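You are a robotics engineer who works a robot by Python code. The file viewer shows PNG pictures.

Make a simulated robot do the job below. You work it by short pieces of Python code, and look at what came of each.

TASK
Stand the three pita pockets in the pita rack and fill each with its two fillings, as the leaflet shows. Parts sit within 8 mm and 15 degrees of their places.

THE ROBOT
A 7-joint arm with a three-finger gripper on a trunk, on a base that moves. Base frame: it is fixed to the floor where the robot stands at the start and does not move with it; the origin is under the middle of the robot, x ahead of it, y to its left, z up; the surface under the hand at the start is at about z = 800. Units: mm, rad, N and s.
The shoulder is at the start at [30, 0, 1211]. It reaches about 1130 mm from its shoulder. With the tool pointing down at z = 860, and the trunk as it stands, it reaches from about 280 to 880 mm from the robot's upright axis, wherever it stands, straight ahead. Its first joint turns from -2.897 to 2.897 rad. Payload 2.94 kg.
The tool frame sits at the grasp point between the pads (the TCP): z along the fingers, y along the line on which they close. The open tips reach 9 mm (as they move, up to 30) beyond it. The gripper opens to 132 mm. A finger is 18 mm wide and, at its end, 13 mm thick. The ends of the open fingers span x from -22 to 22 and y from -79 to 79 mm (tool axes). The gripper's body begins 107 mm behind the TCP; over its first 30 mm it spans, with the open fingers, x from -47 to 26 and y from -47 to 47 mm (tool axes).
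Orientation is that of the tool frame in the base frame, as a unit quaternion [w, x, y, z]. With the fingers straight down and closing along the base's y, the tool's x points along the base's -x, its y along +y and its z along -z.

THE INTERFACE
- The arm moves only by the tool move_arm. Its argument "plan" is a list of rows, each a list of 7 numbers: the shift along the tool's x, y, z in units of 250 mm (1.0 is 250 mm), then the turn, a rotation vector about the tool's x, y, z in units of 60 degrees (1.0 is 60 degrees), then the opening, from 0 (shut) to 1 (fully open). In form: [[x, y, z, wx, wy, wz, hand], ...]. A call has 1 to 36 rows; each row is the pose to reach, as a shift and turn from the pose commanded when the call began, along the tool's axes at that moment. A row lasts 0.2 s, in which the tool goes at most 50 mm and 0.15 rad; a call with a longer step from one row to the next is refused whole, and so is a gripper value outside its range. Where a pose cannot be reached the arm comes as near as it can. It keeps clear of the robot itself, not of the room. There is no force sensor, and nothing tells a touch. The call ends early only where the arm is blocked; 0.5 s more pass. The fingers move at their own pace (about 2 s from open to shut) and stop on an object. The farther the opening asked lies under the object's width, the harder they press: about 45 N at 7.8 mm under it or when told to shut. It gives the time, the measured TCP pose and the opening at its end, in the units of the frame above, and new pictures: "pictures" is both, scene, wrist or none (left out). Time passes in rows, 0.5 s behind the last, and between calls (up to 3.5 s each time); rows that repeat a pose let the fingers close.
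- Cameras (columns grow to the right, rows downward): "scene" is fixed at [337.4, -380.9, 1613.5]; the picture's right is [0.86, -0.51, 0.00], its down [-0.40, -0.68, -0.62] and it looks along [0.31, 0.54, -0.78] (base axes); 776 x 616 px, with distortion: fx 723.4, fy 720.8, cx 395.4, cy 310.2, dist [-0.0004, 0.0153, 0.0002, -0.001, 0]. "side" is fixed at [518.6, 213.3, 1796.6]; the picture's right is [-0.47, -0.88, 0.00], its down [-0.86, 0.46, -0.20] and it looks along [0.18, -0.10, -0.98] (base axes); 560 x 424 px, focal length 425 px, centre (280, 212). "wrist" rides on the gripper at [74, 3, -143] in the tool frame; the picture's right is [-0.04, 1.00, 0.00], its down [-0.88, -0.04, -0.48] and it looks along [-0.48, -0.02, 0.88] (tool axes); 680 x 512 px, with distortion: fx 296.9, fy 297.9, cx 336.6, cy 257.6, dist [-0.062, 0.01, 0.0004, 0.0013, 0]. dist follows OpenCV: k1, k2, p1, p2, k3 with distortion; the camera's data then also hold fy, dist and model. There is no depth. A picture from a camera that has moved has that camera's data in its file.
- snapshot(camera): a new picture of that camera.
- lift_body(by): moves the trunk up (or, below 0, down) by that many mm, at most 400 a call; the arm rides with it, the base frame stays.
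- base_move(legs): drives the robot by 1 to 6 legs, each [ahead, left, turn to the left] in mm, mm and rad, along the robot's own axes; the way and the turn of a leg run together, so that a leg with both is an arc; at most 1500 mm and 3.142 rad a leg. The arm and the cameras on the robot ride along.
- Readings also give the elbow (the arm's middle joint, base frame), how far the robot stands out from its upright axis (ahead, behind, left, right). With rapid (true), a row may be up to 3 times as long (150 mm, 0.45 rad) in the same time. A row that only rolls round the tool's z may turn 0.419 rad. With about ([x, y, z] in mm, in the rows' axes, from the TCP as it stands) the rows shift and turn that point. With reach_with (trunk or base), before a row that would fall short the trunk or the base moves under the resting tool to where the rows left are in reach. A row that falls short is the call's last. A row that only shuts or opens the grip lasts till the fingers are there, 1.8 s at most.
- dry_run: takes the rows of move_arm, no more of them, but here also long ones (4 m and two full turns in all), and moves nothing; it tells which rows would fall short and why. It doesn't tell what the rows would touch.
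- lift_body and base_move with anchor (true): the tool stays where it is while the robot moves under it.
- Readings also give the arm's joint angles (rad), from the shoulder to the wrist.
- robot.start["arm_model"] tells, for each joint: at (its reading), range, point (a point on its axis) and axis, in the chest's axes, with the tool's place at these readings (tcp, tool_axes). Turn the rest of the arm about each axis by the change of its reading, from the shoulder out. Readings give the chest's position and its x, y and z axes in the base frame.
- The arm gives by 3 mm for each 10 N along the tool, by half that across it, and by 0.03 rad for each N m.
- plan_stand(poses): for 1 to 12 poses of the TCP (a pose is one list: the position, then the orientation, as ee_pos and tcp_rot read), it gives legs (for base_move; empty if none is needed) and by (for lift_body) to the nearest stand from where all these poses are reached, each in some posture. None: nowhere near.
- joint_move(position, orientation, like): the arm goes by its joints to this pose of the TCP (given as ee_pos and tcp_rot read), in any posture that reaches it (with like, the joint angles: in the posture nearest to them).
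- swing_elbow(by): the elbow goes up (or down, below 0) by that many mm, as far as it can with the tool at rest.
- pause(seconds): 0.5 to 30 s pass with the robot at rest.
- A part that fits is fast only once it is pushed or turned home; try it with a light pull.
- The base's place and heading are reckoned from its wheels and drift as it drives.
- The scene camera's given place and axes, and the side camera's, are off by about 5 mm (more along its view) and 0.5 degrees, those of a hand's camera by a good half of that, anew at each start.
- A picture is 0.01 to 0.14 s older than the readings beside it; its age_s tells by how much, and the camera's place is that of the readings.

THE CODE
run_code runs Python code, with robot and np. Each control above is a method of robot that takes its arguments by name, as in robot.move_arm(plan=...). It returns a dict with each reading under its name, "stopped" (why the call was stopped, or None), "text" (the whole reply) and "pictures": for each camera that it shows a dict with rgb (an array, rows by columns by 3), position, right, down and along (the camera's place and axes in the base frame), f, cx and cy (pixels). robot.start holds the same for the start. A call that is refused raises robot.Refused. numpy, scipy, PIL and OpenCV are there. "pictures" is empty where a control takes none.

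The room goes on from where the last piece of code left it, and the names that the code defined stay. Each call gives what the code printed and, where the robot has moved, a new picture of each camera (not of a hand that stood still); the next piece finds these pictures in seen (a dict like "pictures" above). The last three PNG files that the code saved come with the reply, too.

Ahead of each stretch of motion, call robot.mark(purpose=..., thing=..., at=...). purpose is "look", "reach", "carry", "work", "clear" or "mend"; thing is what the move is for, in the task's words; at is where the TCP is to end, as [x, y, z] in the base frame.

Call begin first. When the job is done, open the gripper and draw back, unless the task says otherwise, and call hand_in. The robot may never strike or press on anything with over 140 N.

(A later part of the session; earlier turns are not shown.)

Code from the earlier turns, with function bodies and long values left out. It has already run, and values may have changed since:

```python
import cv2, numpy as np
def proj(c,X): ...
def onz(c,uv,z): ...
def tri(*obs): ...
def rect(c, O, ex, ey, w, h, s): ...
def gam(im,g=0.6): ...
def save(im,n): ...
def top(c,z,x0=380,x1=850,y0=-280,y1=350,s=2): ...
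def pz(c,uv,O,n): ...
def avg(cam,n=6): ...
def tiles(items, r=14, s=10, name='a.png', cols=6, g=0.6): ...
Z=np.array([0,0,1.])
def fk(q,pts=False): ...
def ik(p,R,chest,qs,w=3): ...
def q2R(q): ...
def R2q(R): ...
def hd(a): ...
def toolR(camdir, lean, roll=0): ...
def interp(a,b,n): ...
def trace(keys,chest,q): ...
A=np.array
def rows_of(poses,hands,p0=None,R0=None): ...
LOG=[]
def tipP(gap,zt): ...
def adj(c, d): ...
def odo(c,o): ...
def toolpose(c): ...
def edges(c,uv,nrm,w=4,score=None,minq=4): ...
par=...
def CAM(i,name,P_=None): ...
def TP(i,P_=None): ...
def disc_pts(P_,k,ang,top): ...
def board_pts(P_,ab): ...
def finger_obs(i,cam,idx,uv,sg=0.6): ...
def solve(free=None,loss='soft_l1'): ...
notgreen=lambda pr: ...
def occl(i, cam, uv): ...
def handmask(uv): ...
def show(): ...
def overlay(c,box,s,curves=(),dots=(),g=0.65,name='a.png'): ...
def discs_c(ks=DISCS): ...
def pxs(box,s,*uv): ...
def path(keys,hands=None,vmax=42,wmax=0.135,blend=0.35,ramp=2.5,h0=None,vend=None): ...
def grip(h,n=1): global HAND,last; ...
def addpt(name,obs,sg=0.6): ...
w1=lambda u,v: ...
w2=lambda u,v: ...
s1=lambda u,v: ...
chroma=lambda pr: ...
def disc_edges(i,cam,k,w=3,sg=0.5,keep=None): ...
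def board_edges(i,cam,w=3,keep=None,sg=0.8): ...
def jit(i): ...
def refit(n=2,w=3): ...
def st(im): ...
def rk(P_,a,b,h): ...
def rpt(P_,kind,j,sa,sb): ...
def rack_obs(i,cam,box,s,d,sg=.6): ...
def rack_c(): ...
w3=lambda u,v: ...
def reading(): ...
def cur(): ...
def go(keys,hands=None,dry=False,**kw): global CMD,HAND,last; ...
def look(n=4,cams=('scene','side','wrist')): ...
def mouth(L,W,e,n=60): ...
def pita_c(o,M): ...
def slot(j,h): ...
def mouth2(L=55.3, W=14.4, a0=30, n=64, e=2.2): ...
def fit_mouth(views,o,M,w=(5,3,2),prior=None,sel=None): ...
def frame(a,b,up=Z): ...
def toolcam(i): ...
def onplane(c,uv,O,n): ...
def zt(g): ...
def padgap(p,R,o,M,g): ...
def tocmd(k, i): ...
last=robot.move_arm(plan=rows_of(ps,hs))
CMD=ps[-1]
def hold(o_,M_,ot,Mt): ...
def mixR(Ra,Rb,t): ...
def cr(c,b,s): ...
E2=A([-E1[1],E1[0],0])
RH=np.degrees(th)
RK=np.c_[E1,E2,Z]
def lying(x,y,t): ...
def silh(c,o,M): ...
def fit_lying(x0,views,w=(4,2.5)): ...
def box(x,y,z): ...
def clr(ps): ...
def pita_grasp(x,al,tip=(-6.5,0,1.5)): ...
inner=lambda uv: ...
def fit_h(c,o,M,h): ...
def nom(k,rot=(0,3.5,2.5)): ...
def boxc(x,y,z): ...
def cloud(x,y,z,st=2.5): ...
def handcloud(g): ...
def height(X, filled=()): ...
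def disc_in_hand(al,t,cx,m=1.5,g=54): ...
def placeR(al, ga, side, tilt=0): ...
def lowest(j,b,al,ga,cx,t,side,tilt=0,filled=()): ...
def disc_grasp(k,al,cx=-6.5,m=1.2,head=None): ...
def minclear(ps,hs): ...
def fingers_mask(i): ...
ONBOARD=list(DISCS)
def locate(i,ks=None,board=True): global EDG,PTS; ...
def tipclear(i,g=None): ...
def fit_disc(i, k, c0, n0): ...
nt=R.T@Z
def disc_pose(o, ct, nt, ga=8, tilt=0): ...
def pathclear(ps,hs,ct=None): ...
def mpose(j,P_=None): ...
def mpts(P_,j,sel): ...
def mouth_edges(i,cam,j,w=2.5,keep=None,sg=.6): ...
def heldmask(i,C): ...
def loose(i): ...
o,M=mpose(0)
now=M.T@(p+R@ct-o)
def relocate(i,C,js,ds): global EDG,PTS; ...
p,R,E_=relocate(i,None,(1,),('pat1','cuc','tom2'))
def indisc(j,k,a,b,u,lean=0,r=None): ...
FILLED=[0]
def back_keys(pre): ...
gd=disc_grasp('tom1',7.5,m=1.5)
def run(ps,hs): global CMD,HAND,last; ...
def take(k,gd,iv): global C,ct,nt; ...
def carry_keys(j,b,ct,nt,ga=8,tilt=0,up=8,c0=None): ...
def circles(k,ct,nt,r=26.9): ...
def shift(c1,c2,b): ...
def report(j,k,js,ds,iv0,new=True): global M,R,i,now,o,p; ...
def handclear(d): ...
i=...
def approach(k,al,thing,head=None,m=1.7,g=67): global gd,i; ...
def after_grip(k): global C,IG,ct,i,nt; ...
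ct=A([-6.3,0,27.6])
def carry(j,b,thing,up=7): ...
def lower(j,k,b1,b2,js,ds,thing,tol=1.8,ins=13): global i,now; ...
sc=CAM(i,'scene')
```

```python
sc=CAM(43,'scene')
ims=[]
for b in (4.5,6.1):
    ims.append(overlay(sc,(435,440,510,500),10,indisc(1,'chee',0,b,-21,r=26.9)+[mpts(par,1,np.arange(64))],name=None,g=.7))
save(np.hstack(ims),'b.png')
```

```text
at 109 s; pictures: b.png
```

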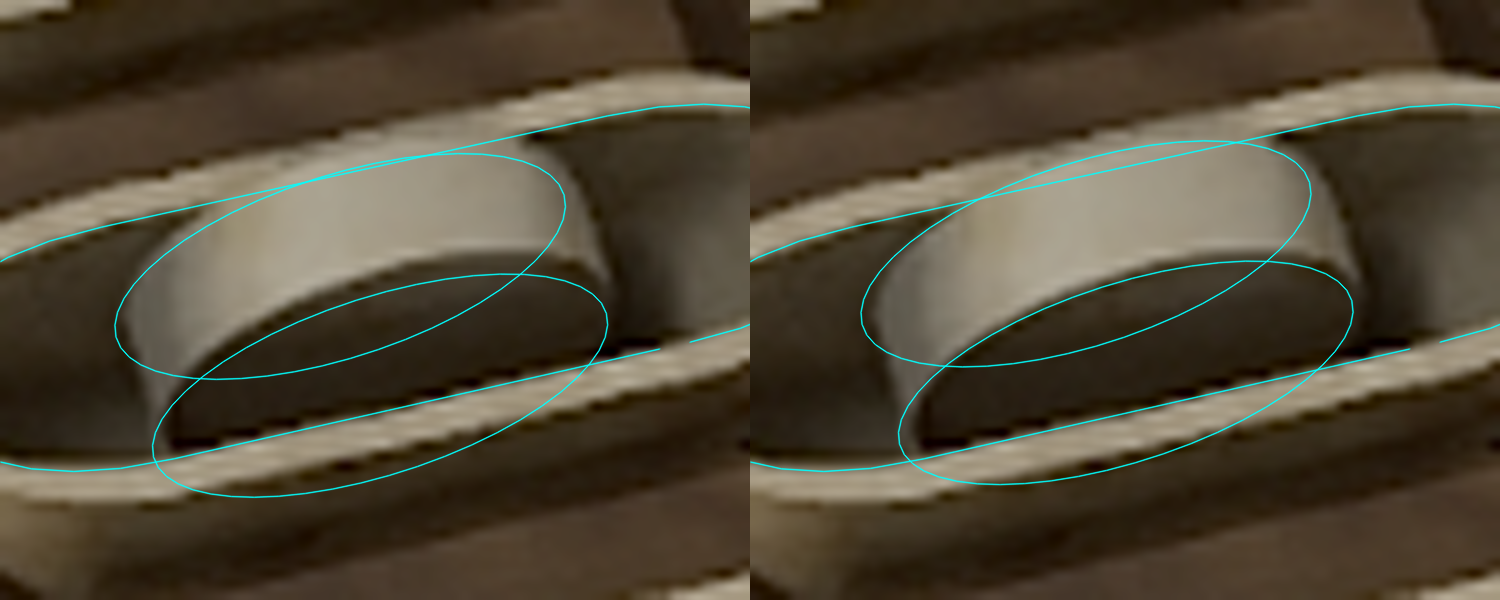

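```python
for n in range(26,44):
    L=LOG[n];p_,R_=TP(n);print(n,'cmd',L['cmd'][0],'read-cmd',L['p']-L['cmd'][0],'true-cmd',p_-L['cmd'][0],'gap',L['gap'])
```

```text
26 cmd [603.81 -78.79 909.42] read-cmd [ 2.69 -1.31  1.18] true-cmd [ 2.39 -1.74  0.15] gap 53.4
27 cmd [603.51 -72.22 890.03] read-cmd [ 3.19 -0.68  0.77] true-cmd [ 1.48 -1.37 -0.01] gap 53.4
28 cmd [603.51 -72.22 890.03] read-cmd [ 3.39 -1.18  1.07] true-cmd [ 1.57 -1.9   0.39] gap 62.9
29 cmd [588.35 114.77 869.11] read-cmd [ 1.65 -0.27 -1.21] true-cmd [1.32 0.39 0.39] gap 66.7
30 cmd [588.22 114.58 840.62] read-cmd [ 1.08 -0.08  0.48] true-cmd [1.01 0.08 0.65] gap 66.7
31 cmd [588.22 114.58 840.62] read-cmd [ 2.38 -0.28  1.88] true-cmd [1.94 0.75 2.14] gap 53.6
32 cmd [588.   104.97 889.53] read-cmd [ 0.5   0.33 -0.63] true-cmd [0.82 1.48 0.78] gap 53.6
33 cmd [600.12 -87.91 911.1 ] read-cmd [ 1.98 -2.29 -0.  ] true-cmd [ 0.84 -3.61  0.4 ] gap 53.6
34 cmd [600.68 -85.13 899.16] read-cmd [1.82 0.13 1.04] true-cmd [ 1.41 -2.33  0.35] gap 53.6
35 cmd [600.15 -86.32 888.23] read-cmd [ 1.85 -2.18  1.77] true-cmd [ 1.03 -2.72  1.2 ] gap 53.6
36 cmd [600.15 -86.32 888.23] read-cmd [ 1.55 -1.68  1.47] true-cmd [ 0.51 -1.8   0.64] gap 62.7
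37 cmd [779.65  36.66 869.77] read-cmd [ 2.05  0.04 -0.67] true-cmd [ 1.4  -0.04 -0.93] gap 67.0
38 cmd [779.44  36.89 842.1 ] read-cmd [ 1.06 -1.99  2.5 ] true-cmd [0.72 0.62 1.81] gap 67.0
39 cmd [779.44  36.89 840.3 ] read-cmd [ 1.56 -1.99  2.  ] true-cmd [ 1.44 -0.38  1.64] gap 53.7
40 cmd [ 586.83 -131.81  908.24] read-cmd [ 1.47 -1.69  0.76] true-cmd [ 1.2  -1.71 -1.12] gap 53.3
41 cmd [ 587.56 -129.56  888.41] read-cmd [ 2.24 -1.24  1.49] true-cmd [ 1.61 -1.88  0.1 ] gap 53.3
42 cmd [ 587.56 -129.56  888.41] read-cmd [ 1.84 -1.64  0.69] true-cmd [ 0.65 -1.17  0.62] gap 62.9
43 cmd [804.46 123.85 868.29] read-cmd [ 0.94 -0.25 -0.89] true-cmd [ 1.24 -0.61 -0.49] gap 66.8
at 109 s; pictures: none, as the robot has not moved
```

```python
take('tom2',(gd[0]-Z*1.1,gd[1]),43);IG=len(LOG)-1;print(last['finger_gap'],ONBOARD)
```

```text
6 rows; stopped None pos [807.5 124.9 840.4] err [3.08 0.24 0.82] rot err mrad [-3.78 -0.98  0.1 ] gap 66.8 q [-0.026, 0.658, 0.564, 1.346, -0.159, 0.6, 2.018] chest [163.6, 133.0, 1219.4]
view 44 at rest [806.86 123.91 840.88] off cmd [ 2.44 -0.75  1.3 ] [-4.41  1.45 -0.99]
located 44 rms 0.58 [806.94 124.01 840.45] off cmd [ 2.52 -0.65  0.87] [-4.52  0.78 -2.82]
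tip clear at grip 1.9039447327813832 slice in tool [-6.61 -1.31 27.82]
gap 53.6 None [804.42 124.66 839.58]
view 45 at rest [807.73 124.85 842.49] off cmd [3.31 0.19 2.91] [-5.42 -5.19 -0.08]
located 45 rms 0.52 [808.15 125.01 842.  ] off cmd [3.73 0.35 2.42] [-5.8  -6.43 -0.42]
[-7.79  0.   29.46] [-7.34 -0.56 29.1 ] [-0.09  0.01 -1.  ]
53.6 ['pat1', 'cuc']
at 112 s; pictures: scene, wrist, side, a.png
```

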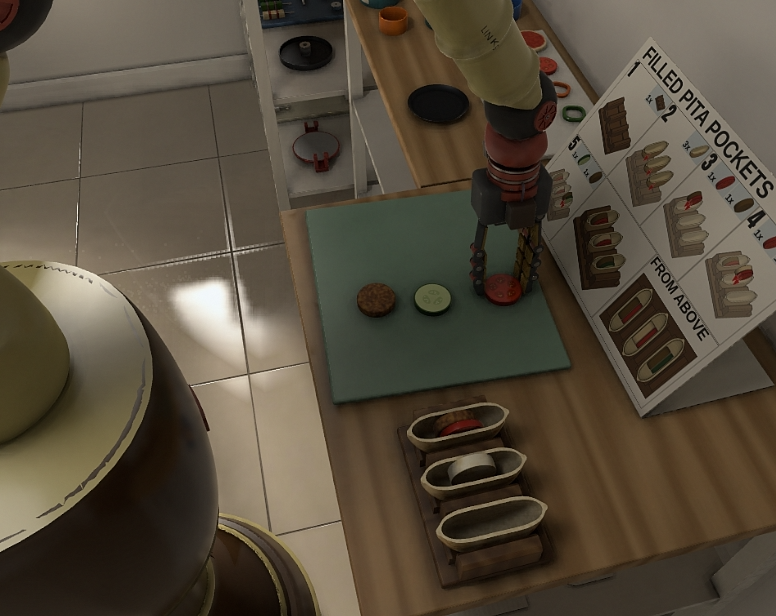

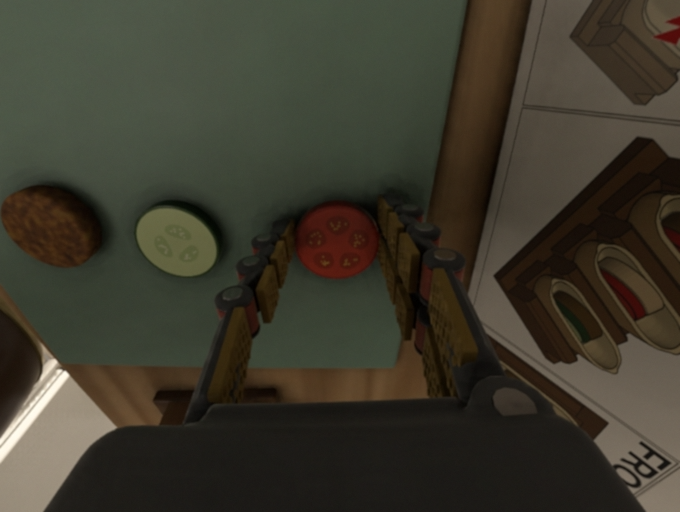

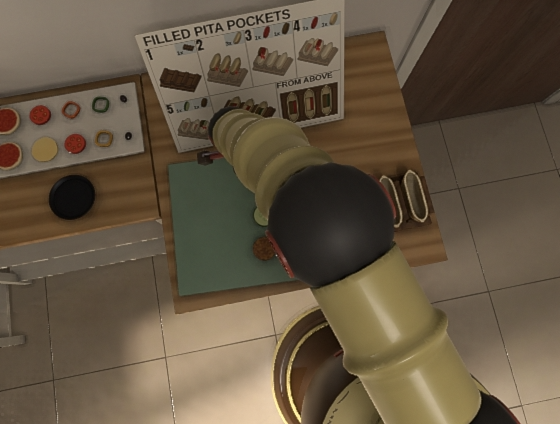

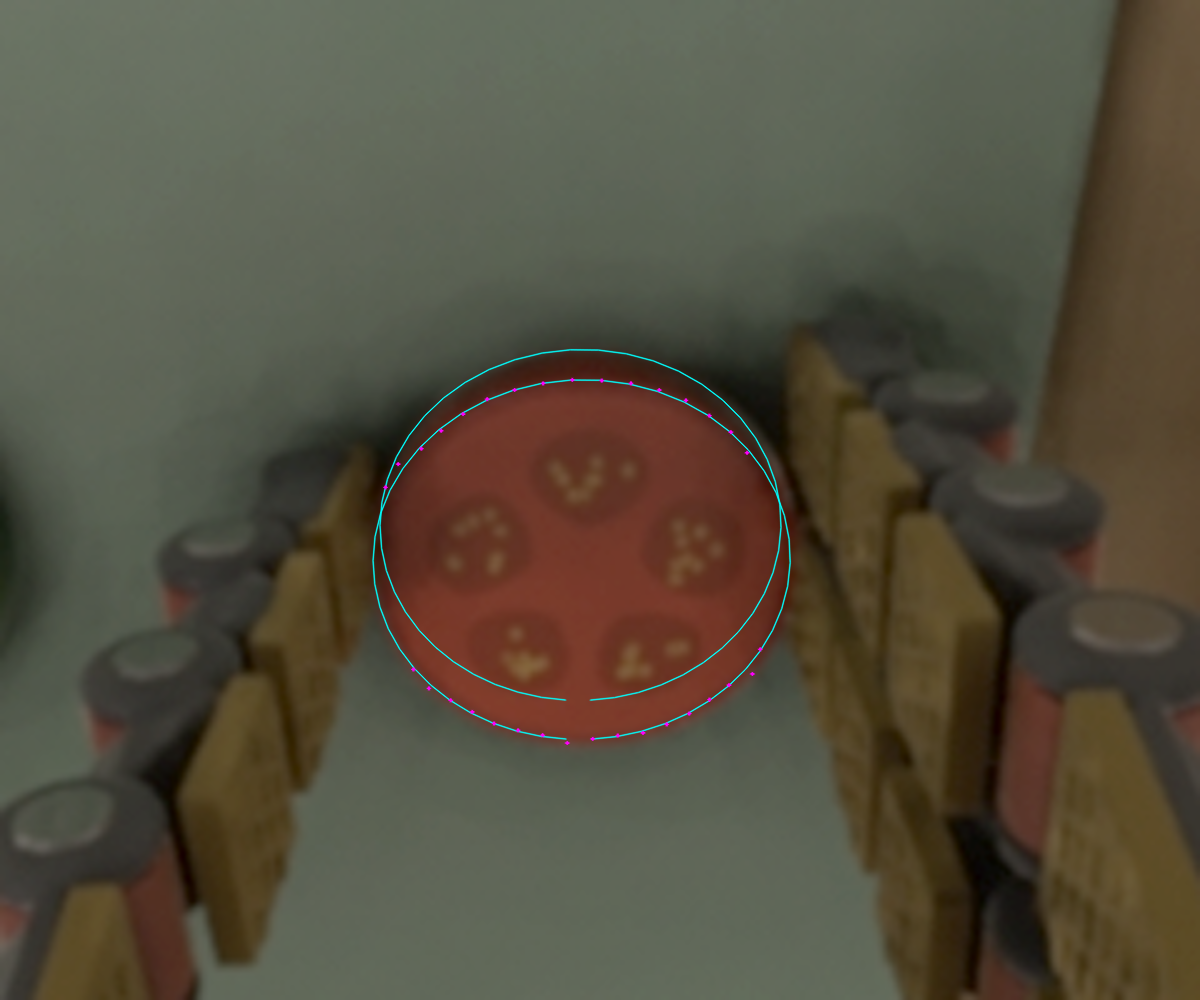

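```python
ct=A([-7.5,-0.3,29.2]);C=circles('tom2',ct,nt)
if carry(1,-7.8,'tomato slice',9): report(1,'tom2',(1,2),['pat1','cuc'],IG)
```

```text
[(-10, -13), (6, 1), (27, 19), (39, 29), (45, 33), (51, 38), (58, 43), (64, 49), (76, 66), (60, 40), (46, 30), (44, 30), (47, 29), (43, 26), (39, 12), (32, 5), (26, 0)] every row is in reach (np.float64(120.9757898898321), np.float64(69.77194254039705))
17 rows None err [ 1.64 -1.06 -0.34] gap 53.6 q [1.037, 0.948, 0.675, 1.091, 0.867, 1.756, 0.178]
view 46 at rest [ 585.05 -144.78  910.22] off cmd [ 1.8  -0.63  0.18] [-2.89  4.97 -2.44]
rms 0.71 off cmd [ 1.69 -1.05 -1.72]
shift in grip (array([0.05, 0.05]), 0.86) slice in pocket frame [-0.97 -6.01 34.21] normal [-0.01 -1.    0.03]
at 117 s; pictures: scene, wrist, side, a.png, b.png
```

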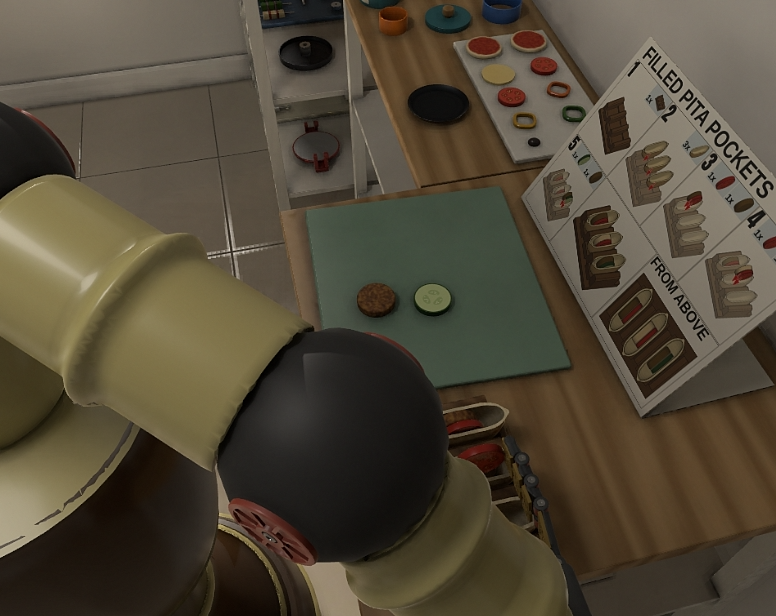

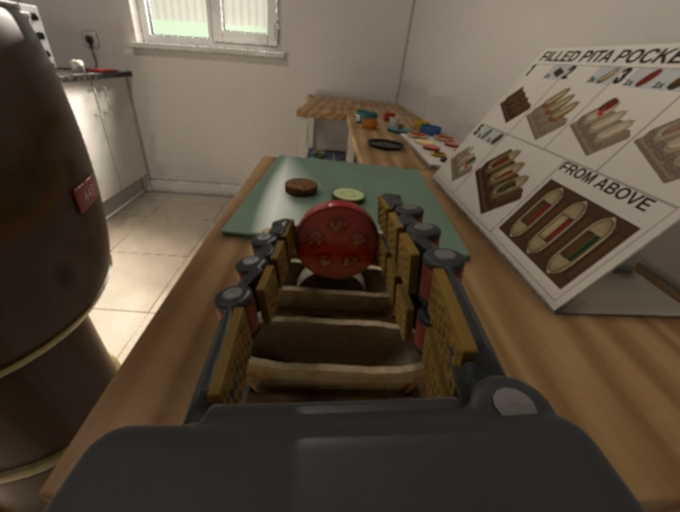

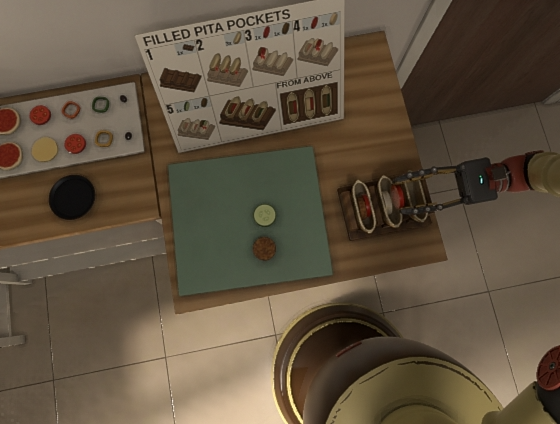

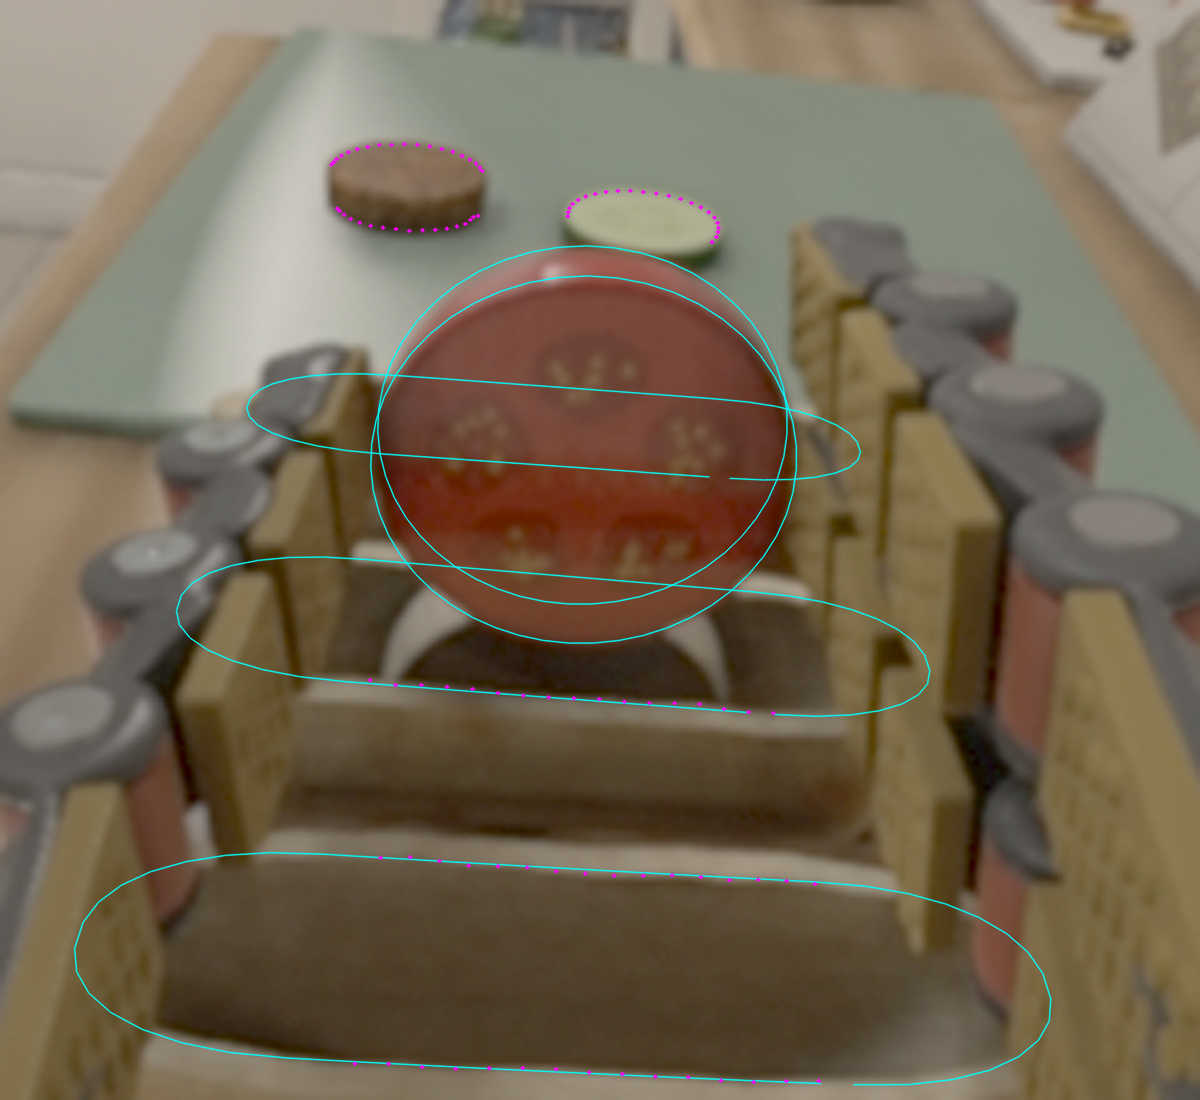

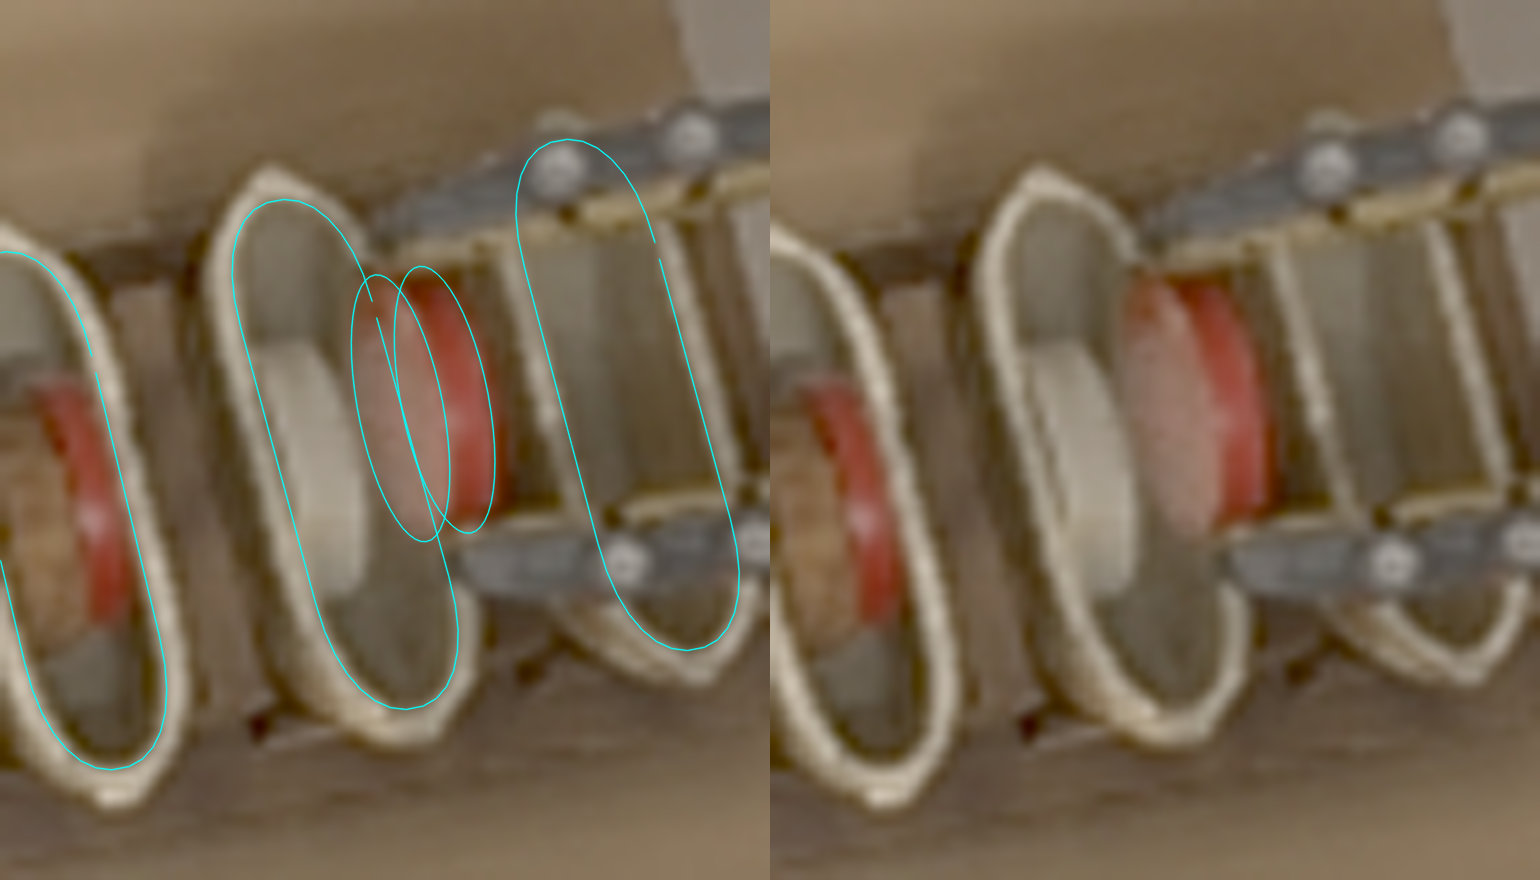

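```python
lower(1,'tom2',-7.6,-7.4,(1,2),['pat1','cuc'],'tomato slice',tol=1.8,ins=13)
```

```text
now [-0.03 -6.87 34.06] hand clear 2.2
6 rows; stopped None pos [ 584.6 -146.4  889.4] err [ 1.47 -1.74  0.42] rot err mrad [-2.24  6.3  -0.84] gap 53.6 q [1.037, 0.997, 0.67, 1.058, 0.866, 1.749, 0.169] chest [161.6, 124.8, 1220.0]
view 47 at rest [ 584.08 -144.3   890.26] off cmd [0.95 0.36 1.28] [-2.37  5.47  0.18]
rms 0.58 off cmd [ 1.48 -0.95 -0.44]
shift in grip (array([-0.15,  0.25]), 0.75) slice in pocket frame [-0.62 -6.95 14.43] normal [-0.01 -1.    0.03]
in rack axes [-0.24 -7.31 14.26]
gap 62.9 None [ 583.13 -144.66  888.98]
view 48 at rest [ 585.23 -144.57  888.77] off cmd [ 2.1   0.09 -0.21] [ 6.17  2.92 -1.69]
at 119 s; pictures: scene, wrist, side, a.png, b.png, c.png
```

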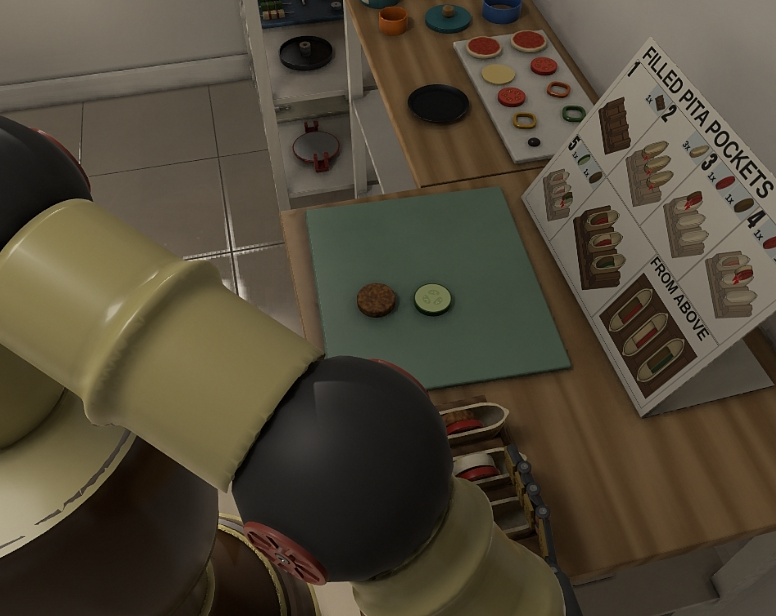

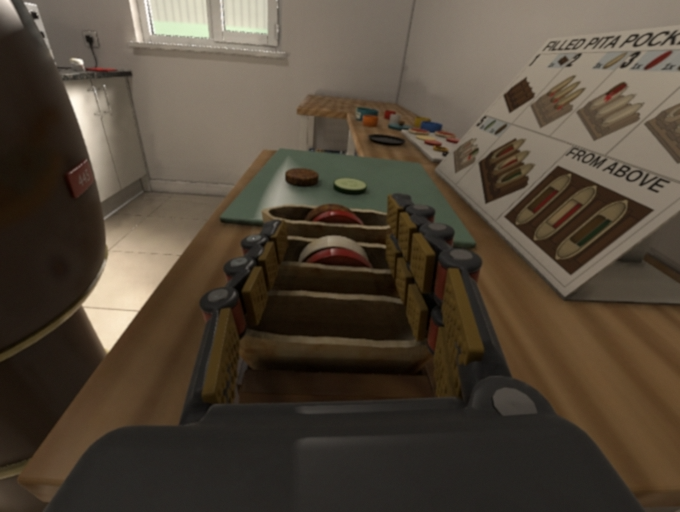

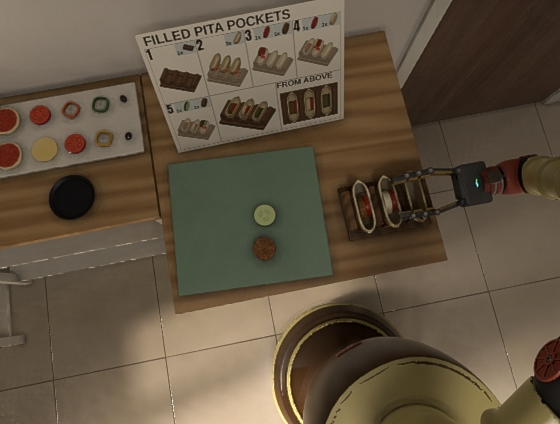

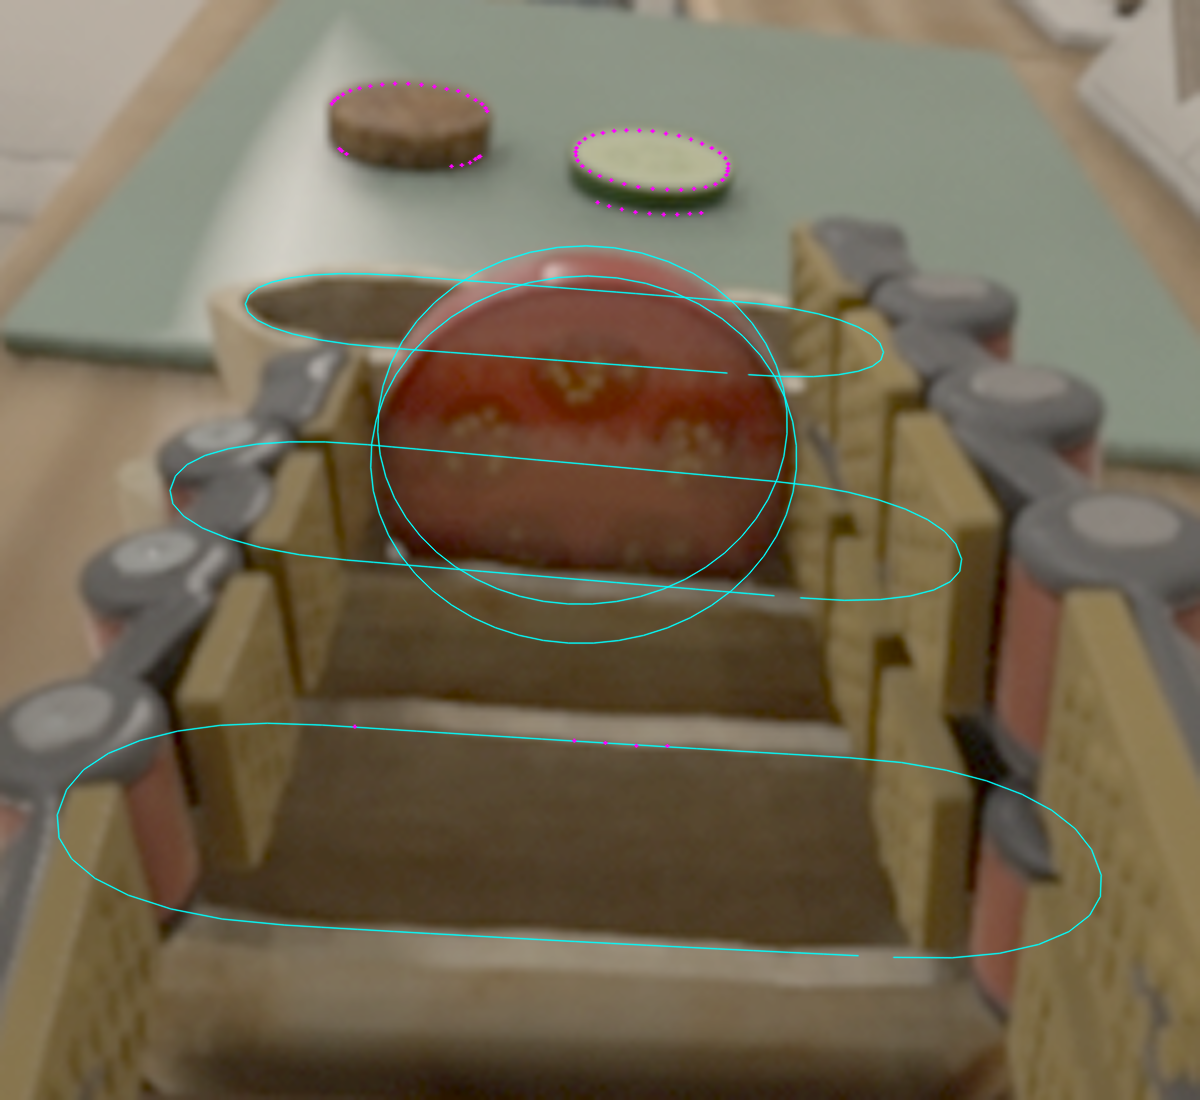

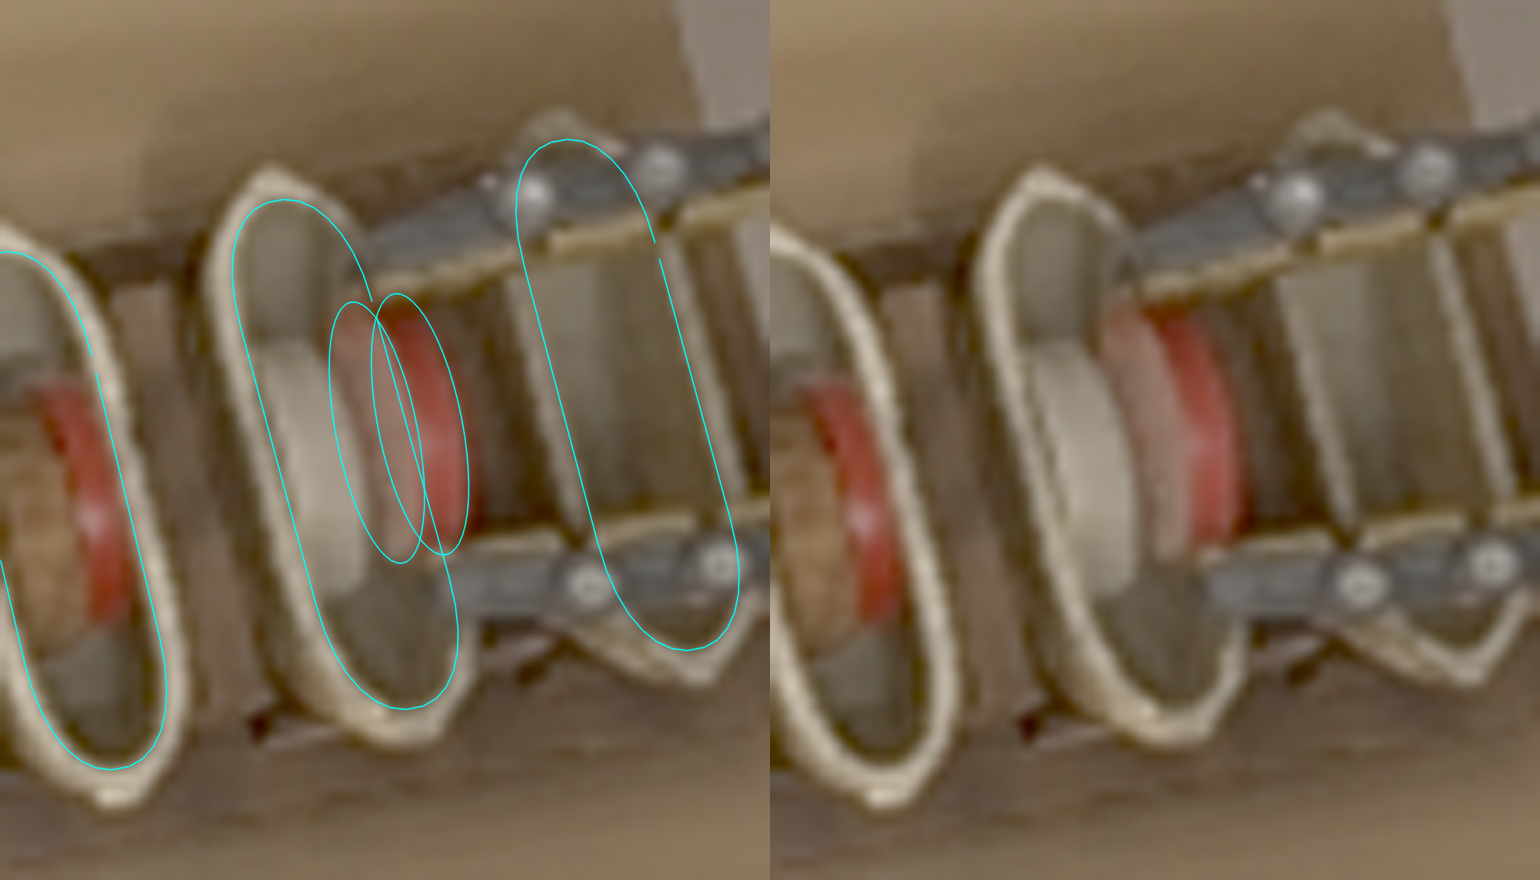

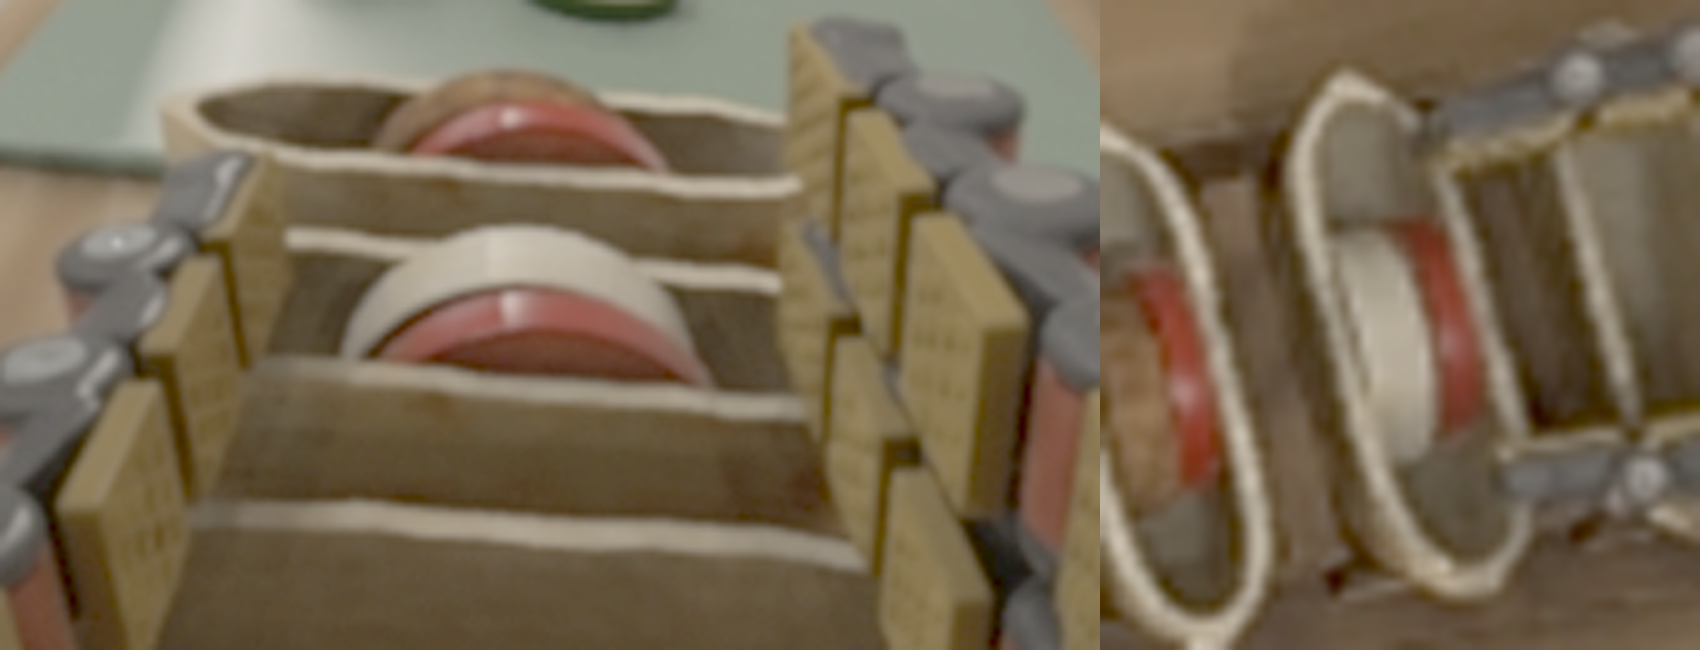

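```python
for dh in (0,10,20,25,30):
    g_=disc_grasp('pat1',9,m=1.7,head=RH+90+dh)
    X=g_[0]+handcloud(67)@g_[1].T;X=X[X[:,2]<par['zb'][0]+12]
    d=np.linalg.norm(X[:,:2]-par['cuc'][:2],axis=1).min()-27
    pre=nom((g_[0]+Z*28,g_[1]),(-2,1,2));ps,hs=path(back_keys(pre),[63/132,67/132,67/132],vmax=34,wmax=.135)
    print(dh,round(d,1),len(ps),minclear(ps,hs),robot.dry_run(plan=rows_of(ps,hs))['text'])
```

```text
0 4.1 15 [12, 28, 35, 35, 36, 44, 63, 75, 70, 62, 51, 39, 26, 17, 13] every row is in reach
10 3.6 15 [12, 28, 36, 36, 37, 47, 67, 75, 70, 62, 50, 38, 26, 17, 13] every row is in reach
20 6.7 15 [12, 28, 36, 37, 35, 50, 72, 73, 68, 60, 49, 38, 26, 17, 13] every row is in reach
25 9.4 15 [12, 28, 37, 37, 35, 49, 73, 72, 68, 60, 49, 37, 25, 17, 13] every row is in reach
30 12.6 16 [12, 27, 36, 39, 34, 40, 62, 77, 70, 65, 57, 46, 36, 24, 17, 13] every row is in reach
at 119 s; pictures: scene, wrist, side
```

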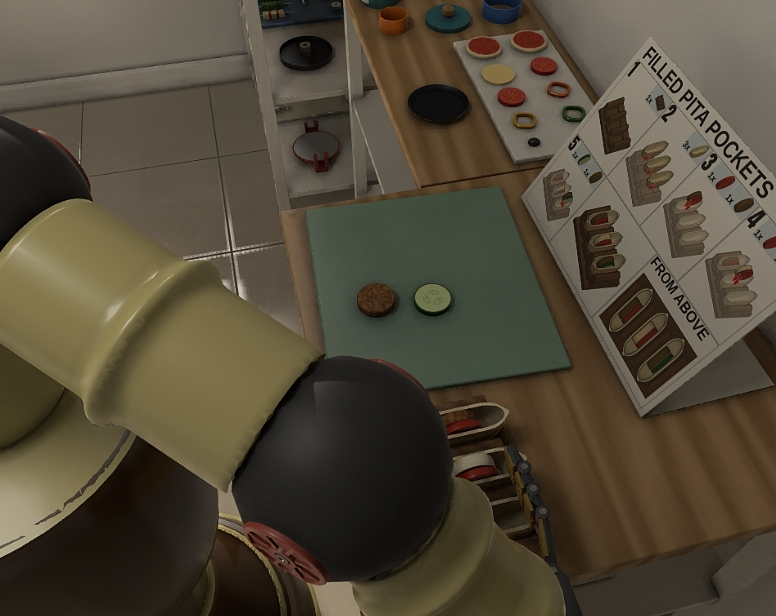

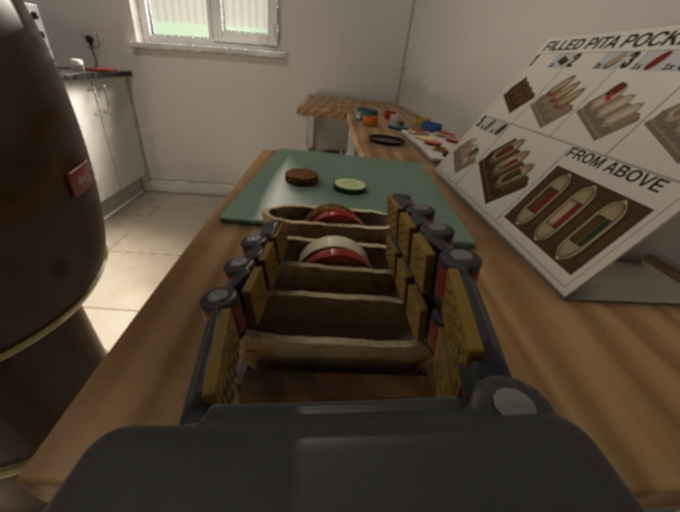

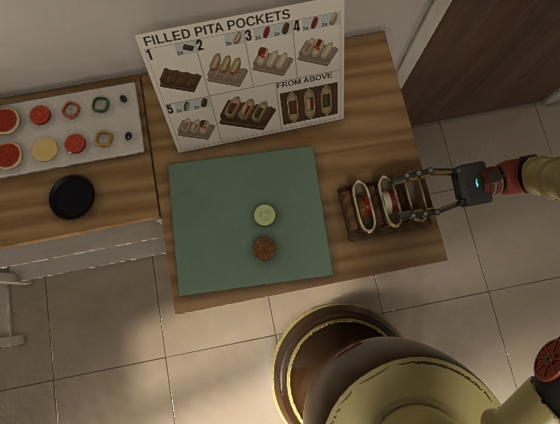

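```python
approach('pat1',9,'patty',head=RH+115,m=1.7,g=67)
overlay(CAM(i,'scene'),(395,385,565,600),4,[],name='b.png',g=.7)
```

```text
[12, 28, 37, 37, 35, 49, 73, 72, 68, 60, 49, 37, 25, 17, 13] every row is in reach
15 rows None err [ 0.96 -1.03 -1.47] gap 67.2 q [-0.236, 0.347, 0.649, 1.836, -0.468, 0.351, 2.101]
view 49 at rest [636.32 197.74 867.65] off cmd [-0.52 -0.09 -2.12] [-2.23  0.47 -1.51]
located 49 rms 0.50 [637.93 196.96 868.2 ] off cmd [ 1.09 -0.86 -1.57] [-3.13 -0.54 -1.  ]
at 123 s; pictures: scene, wrist, side, b.png
```

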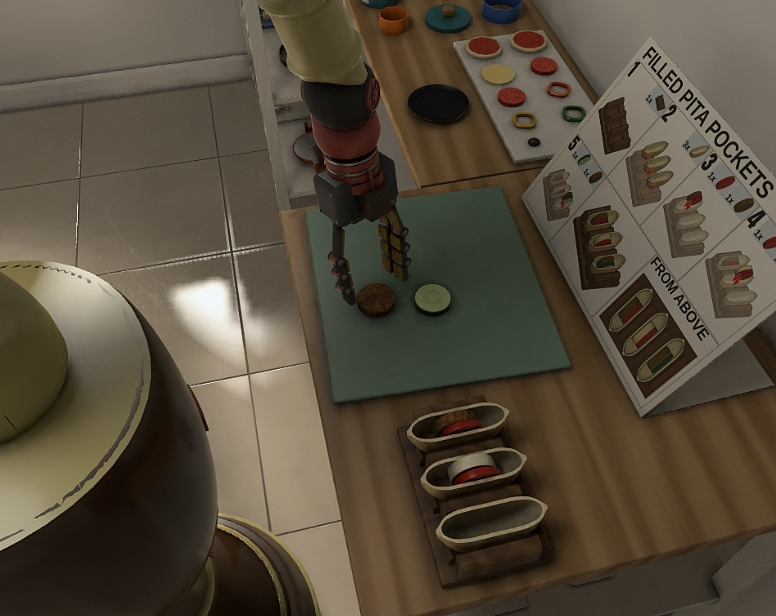

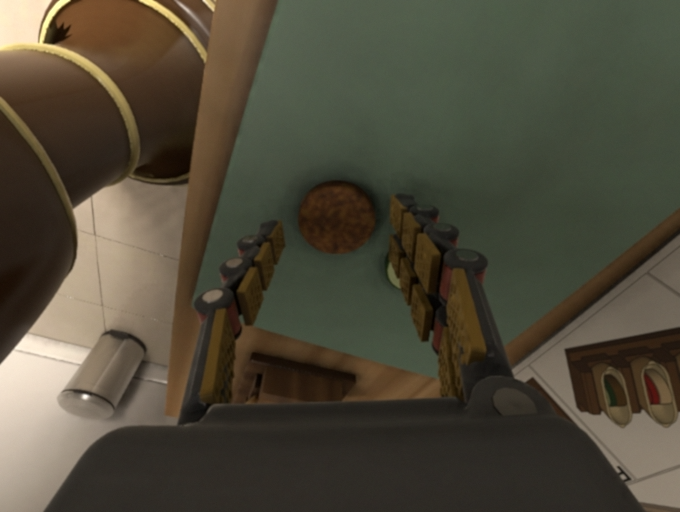

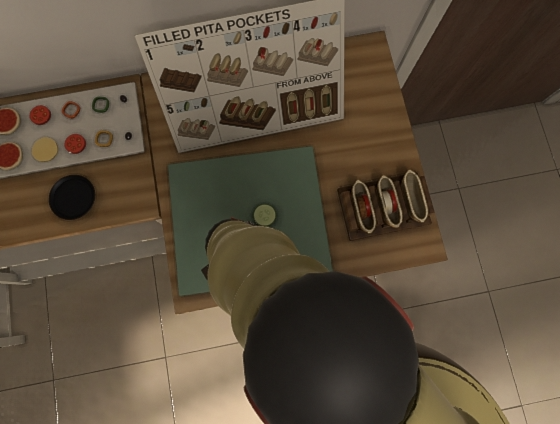

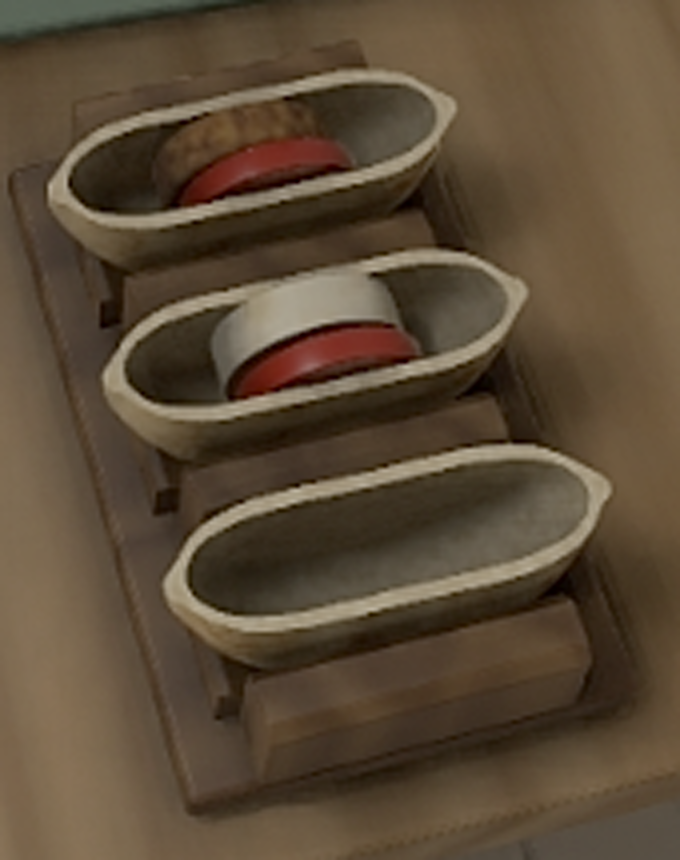

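```python
take('pat1',(gd[0]-Z*1.5,gd[1]),49);IG=len(LOG)-1;print(last['finger_gap'],ONBOARD)
```

```text
6 rows; stopped None pos [638.6 198.7 841.3] err [ 1.65 -0.19 -0.44] rot err mrad [-2.23 -0.21 -4.35] gap 67.2 q [-0.239, 0.389, 0.693, 1.789, -0.517, 0.321, 2.157] chest [162.7, 132.0, 1221.0]
view 50 at rest [638.14 200.11 842.82] off cmd [1.2  1.22 1.07] [-2.05 -0.22 -4.15]
located 50 rms 0.43 [638.48 199.54 842.8 ] off cmd [1.53 0.65 1.06] [-2.54 -0.52 -4.  ]
tip clear at grip 3.0367529264026416 slice in tool [-7.8  -0.63 27.99]
gap 52.8 None [636.95 198.89 841.74]
view 51 at rest [637.56 199.32 843.19] off cmd [0.61 0.42 1.44] [-3.79 -0.64 -1.42]
located 51 rms 0.00 [637.56 199.32 843.19] off cmd [0.61 0.42 1.44] [-3.79 -0.64 -1.42]
[-7.62  0.   28.36] [-7.47 -0.07 29.14] [-0.16 -0.   -0.99]
52.8 ['cuc']
at 126 s; pictures: scene, wrist, side, a.png
```

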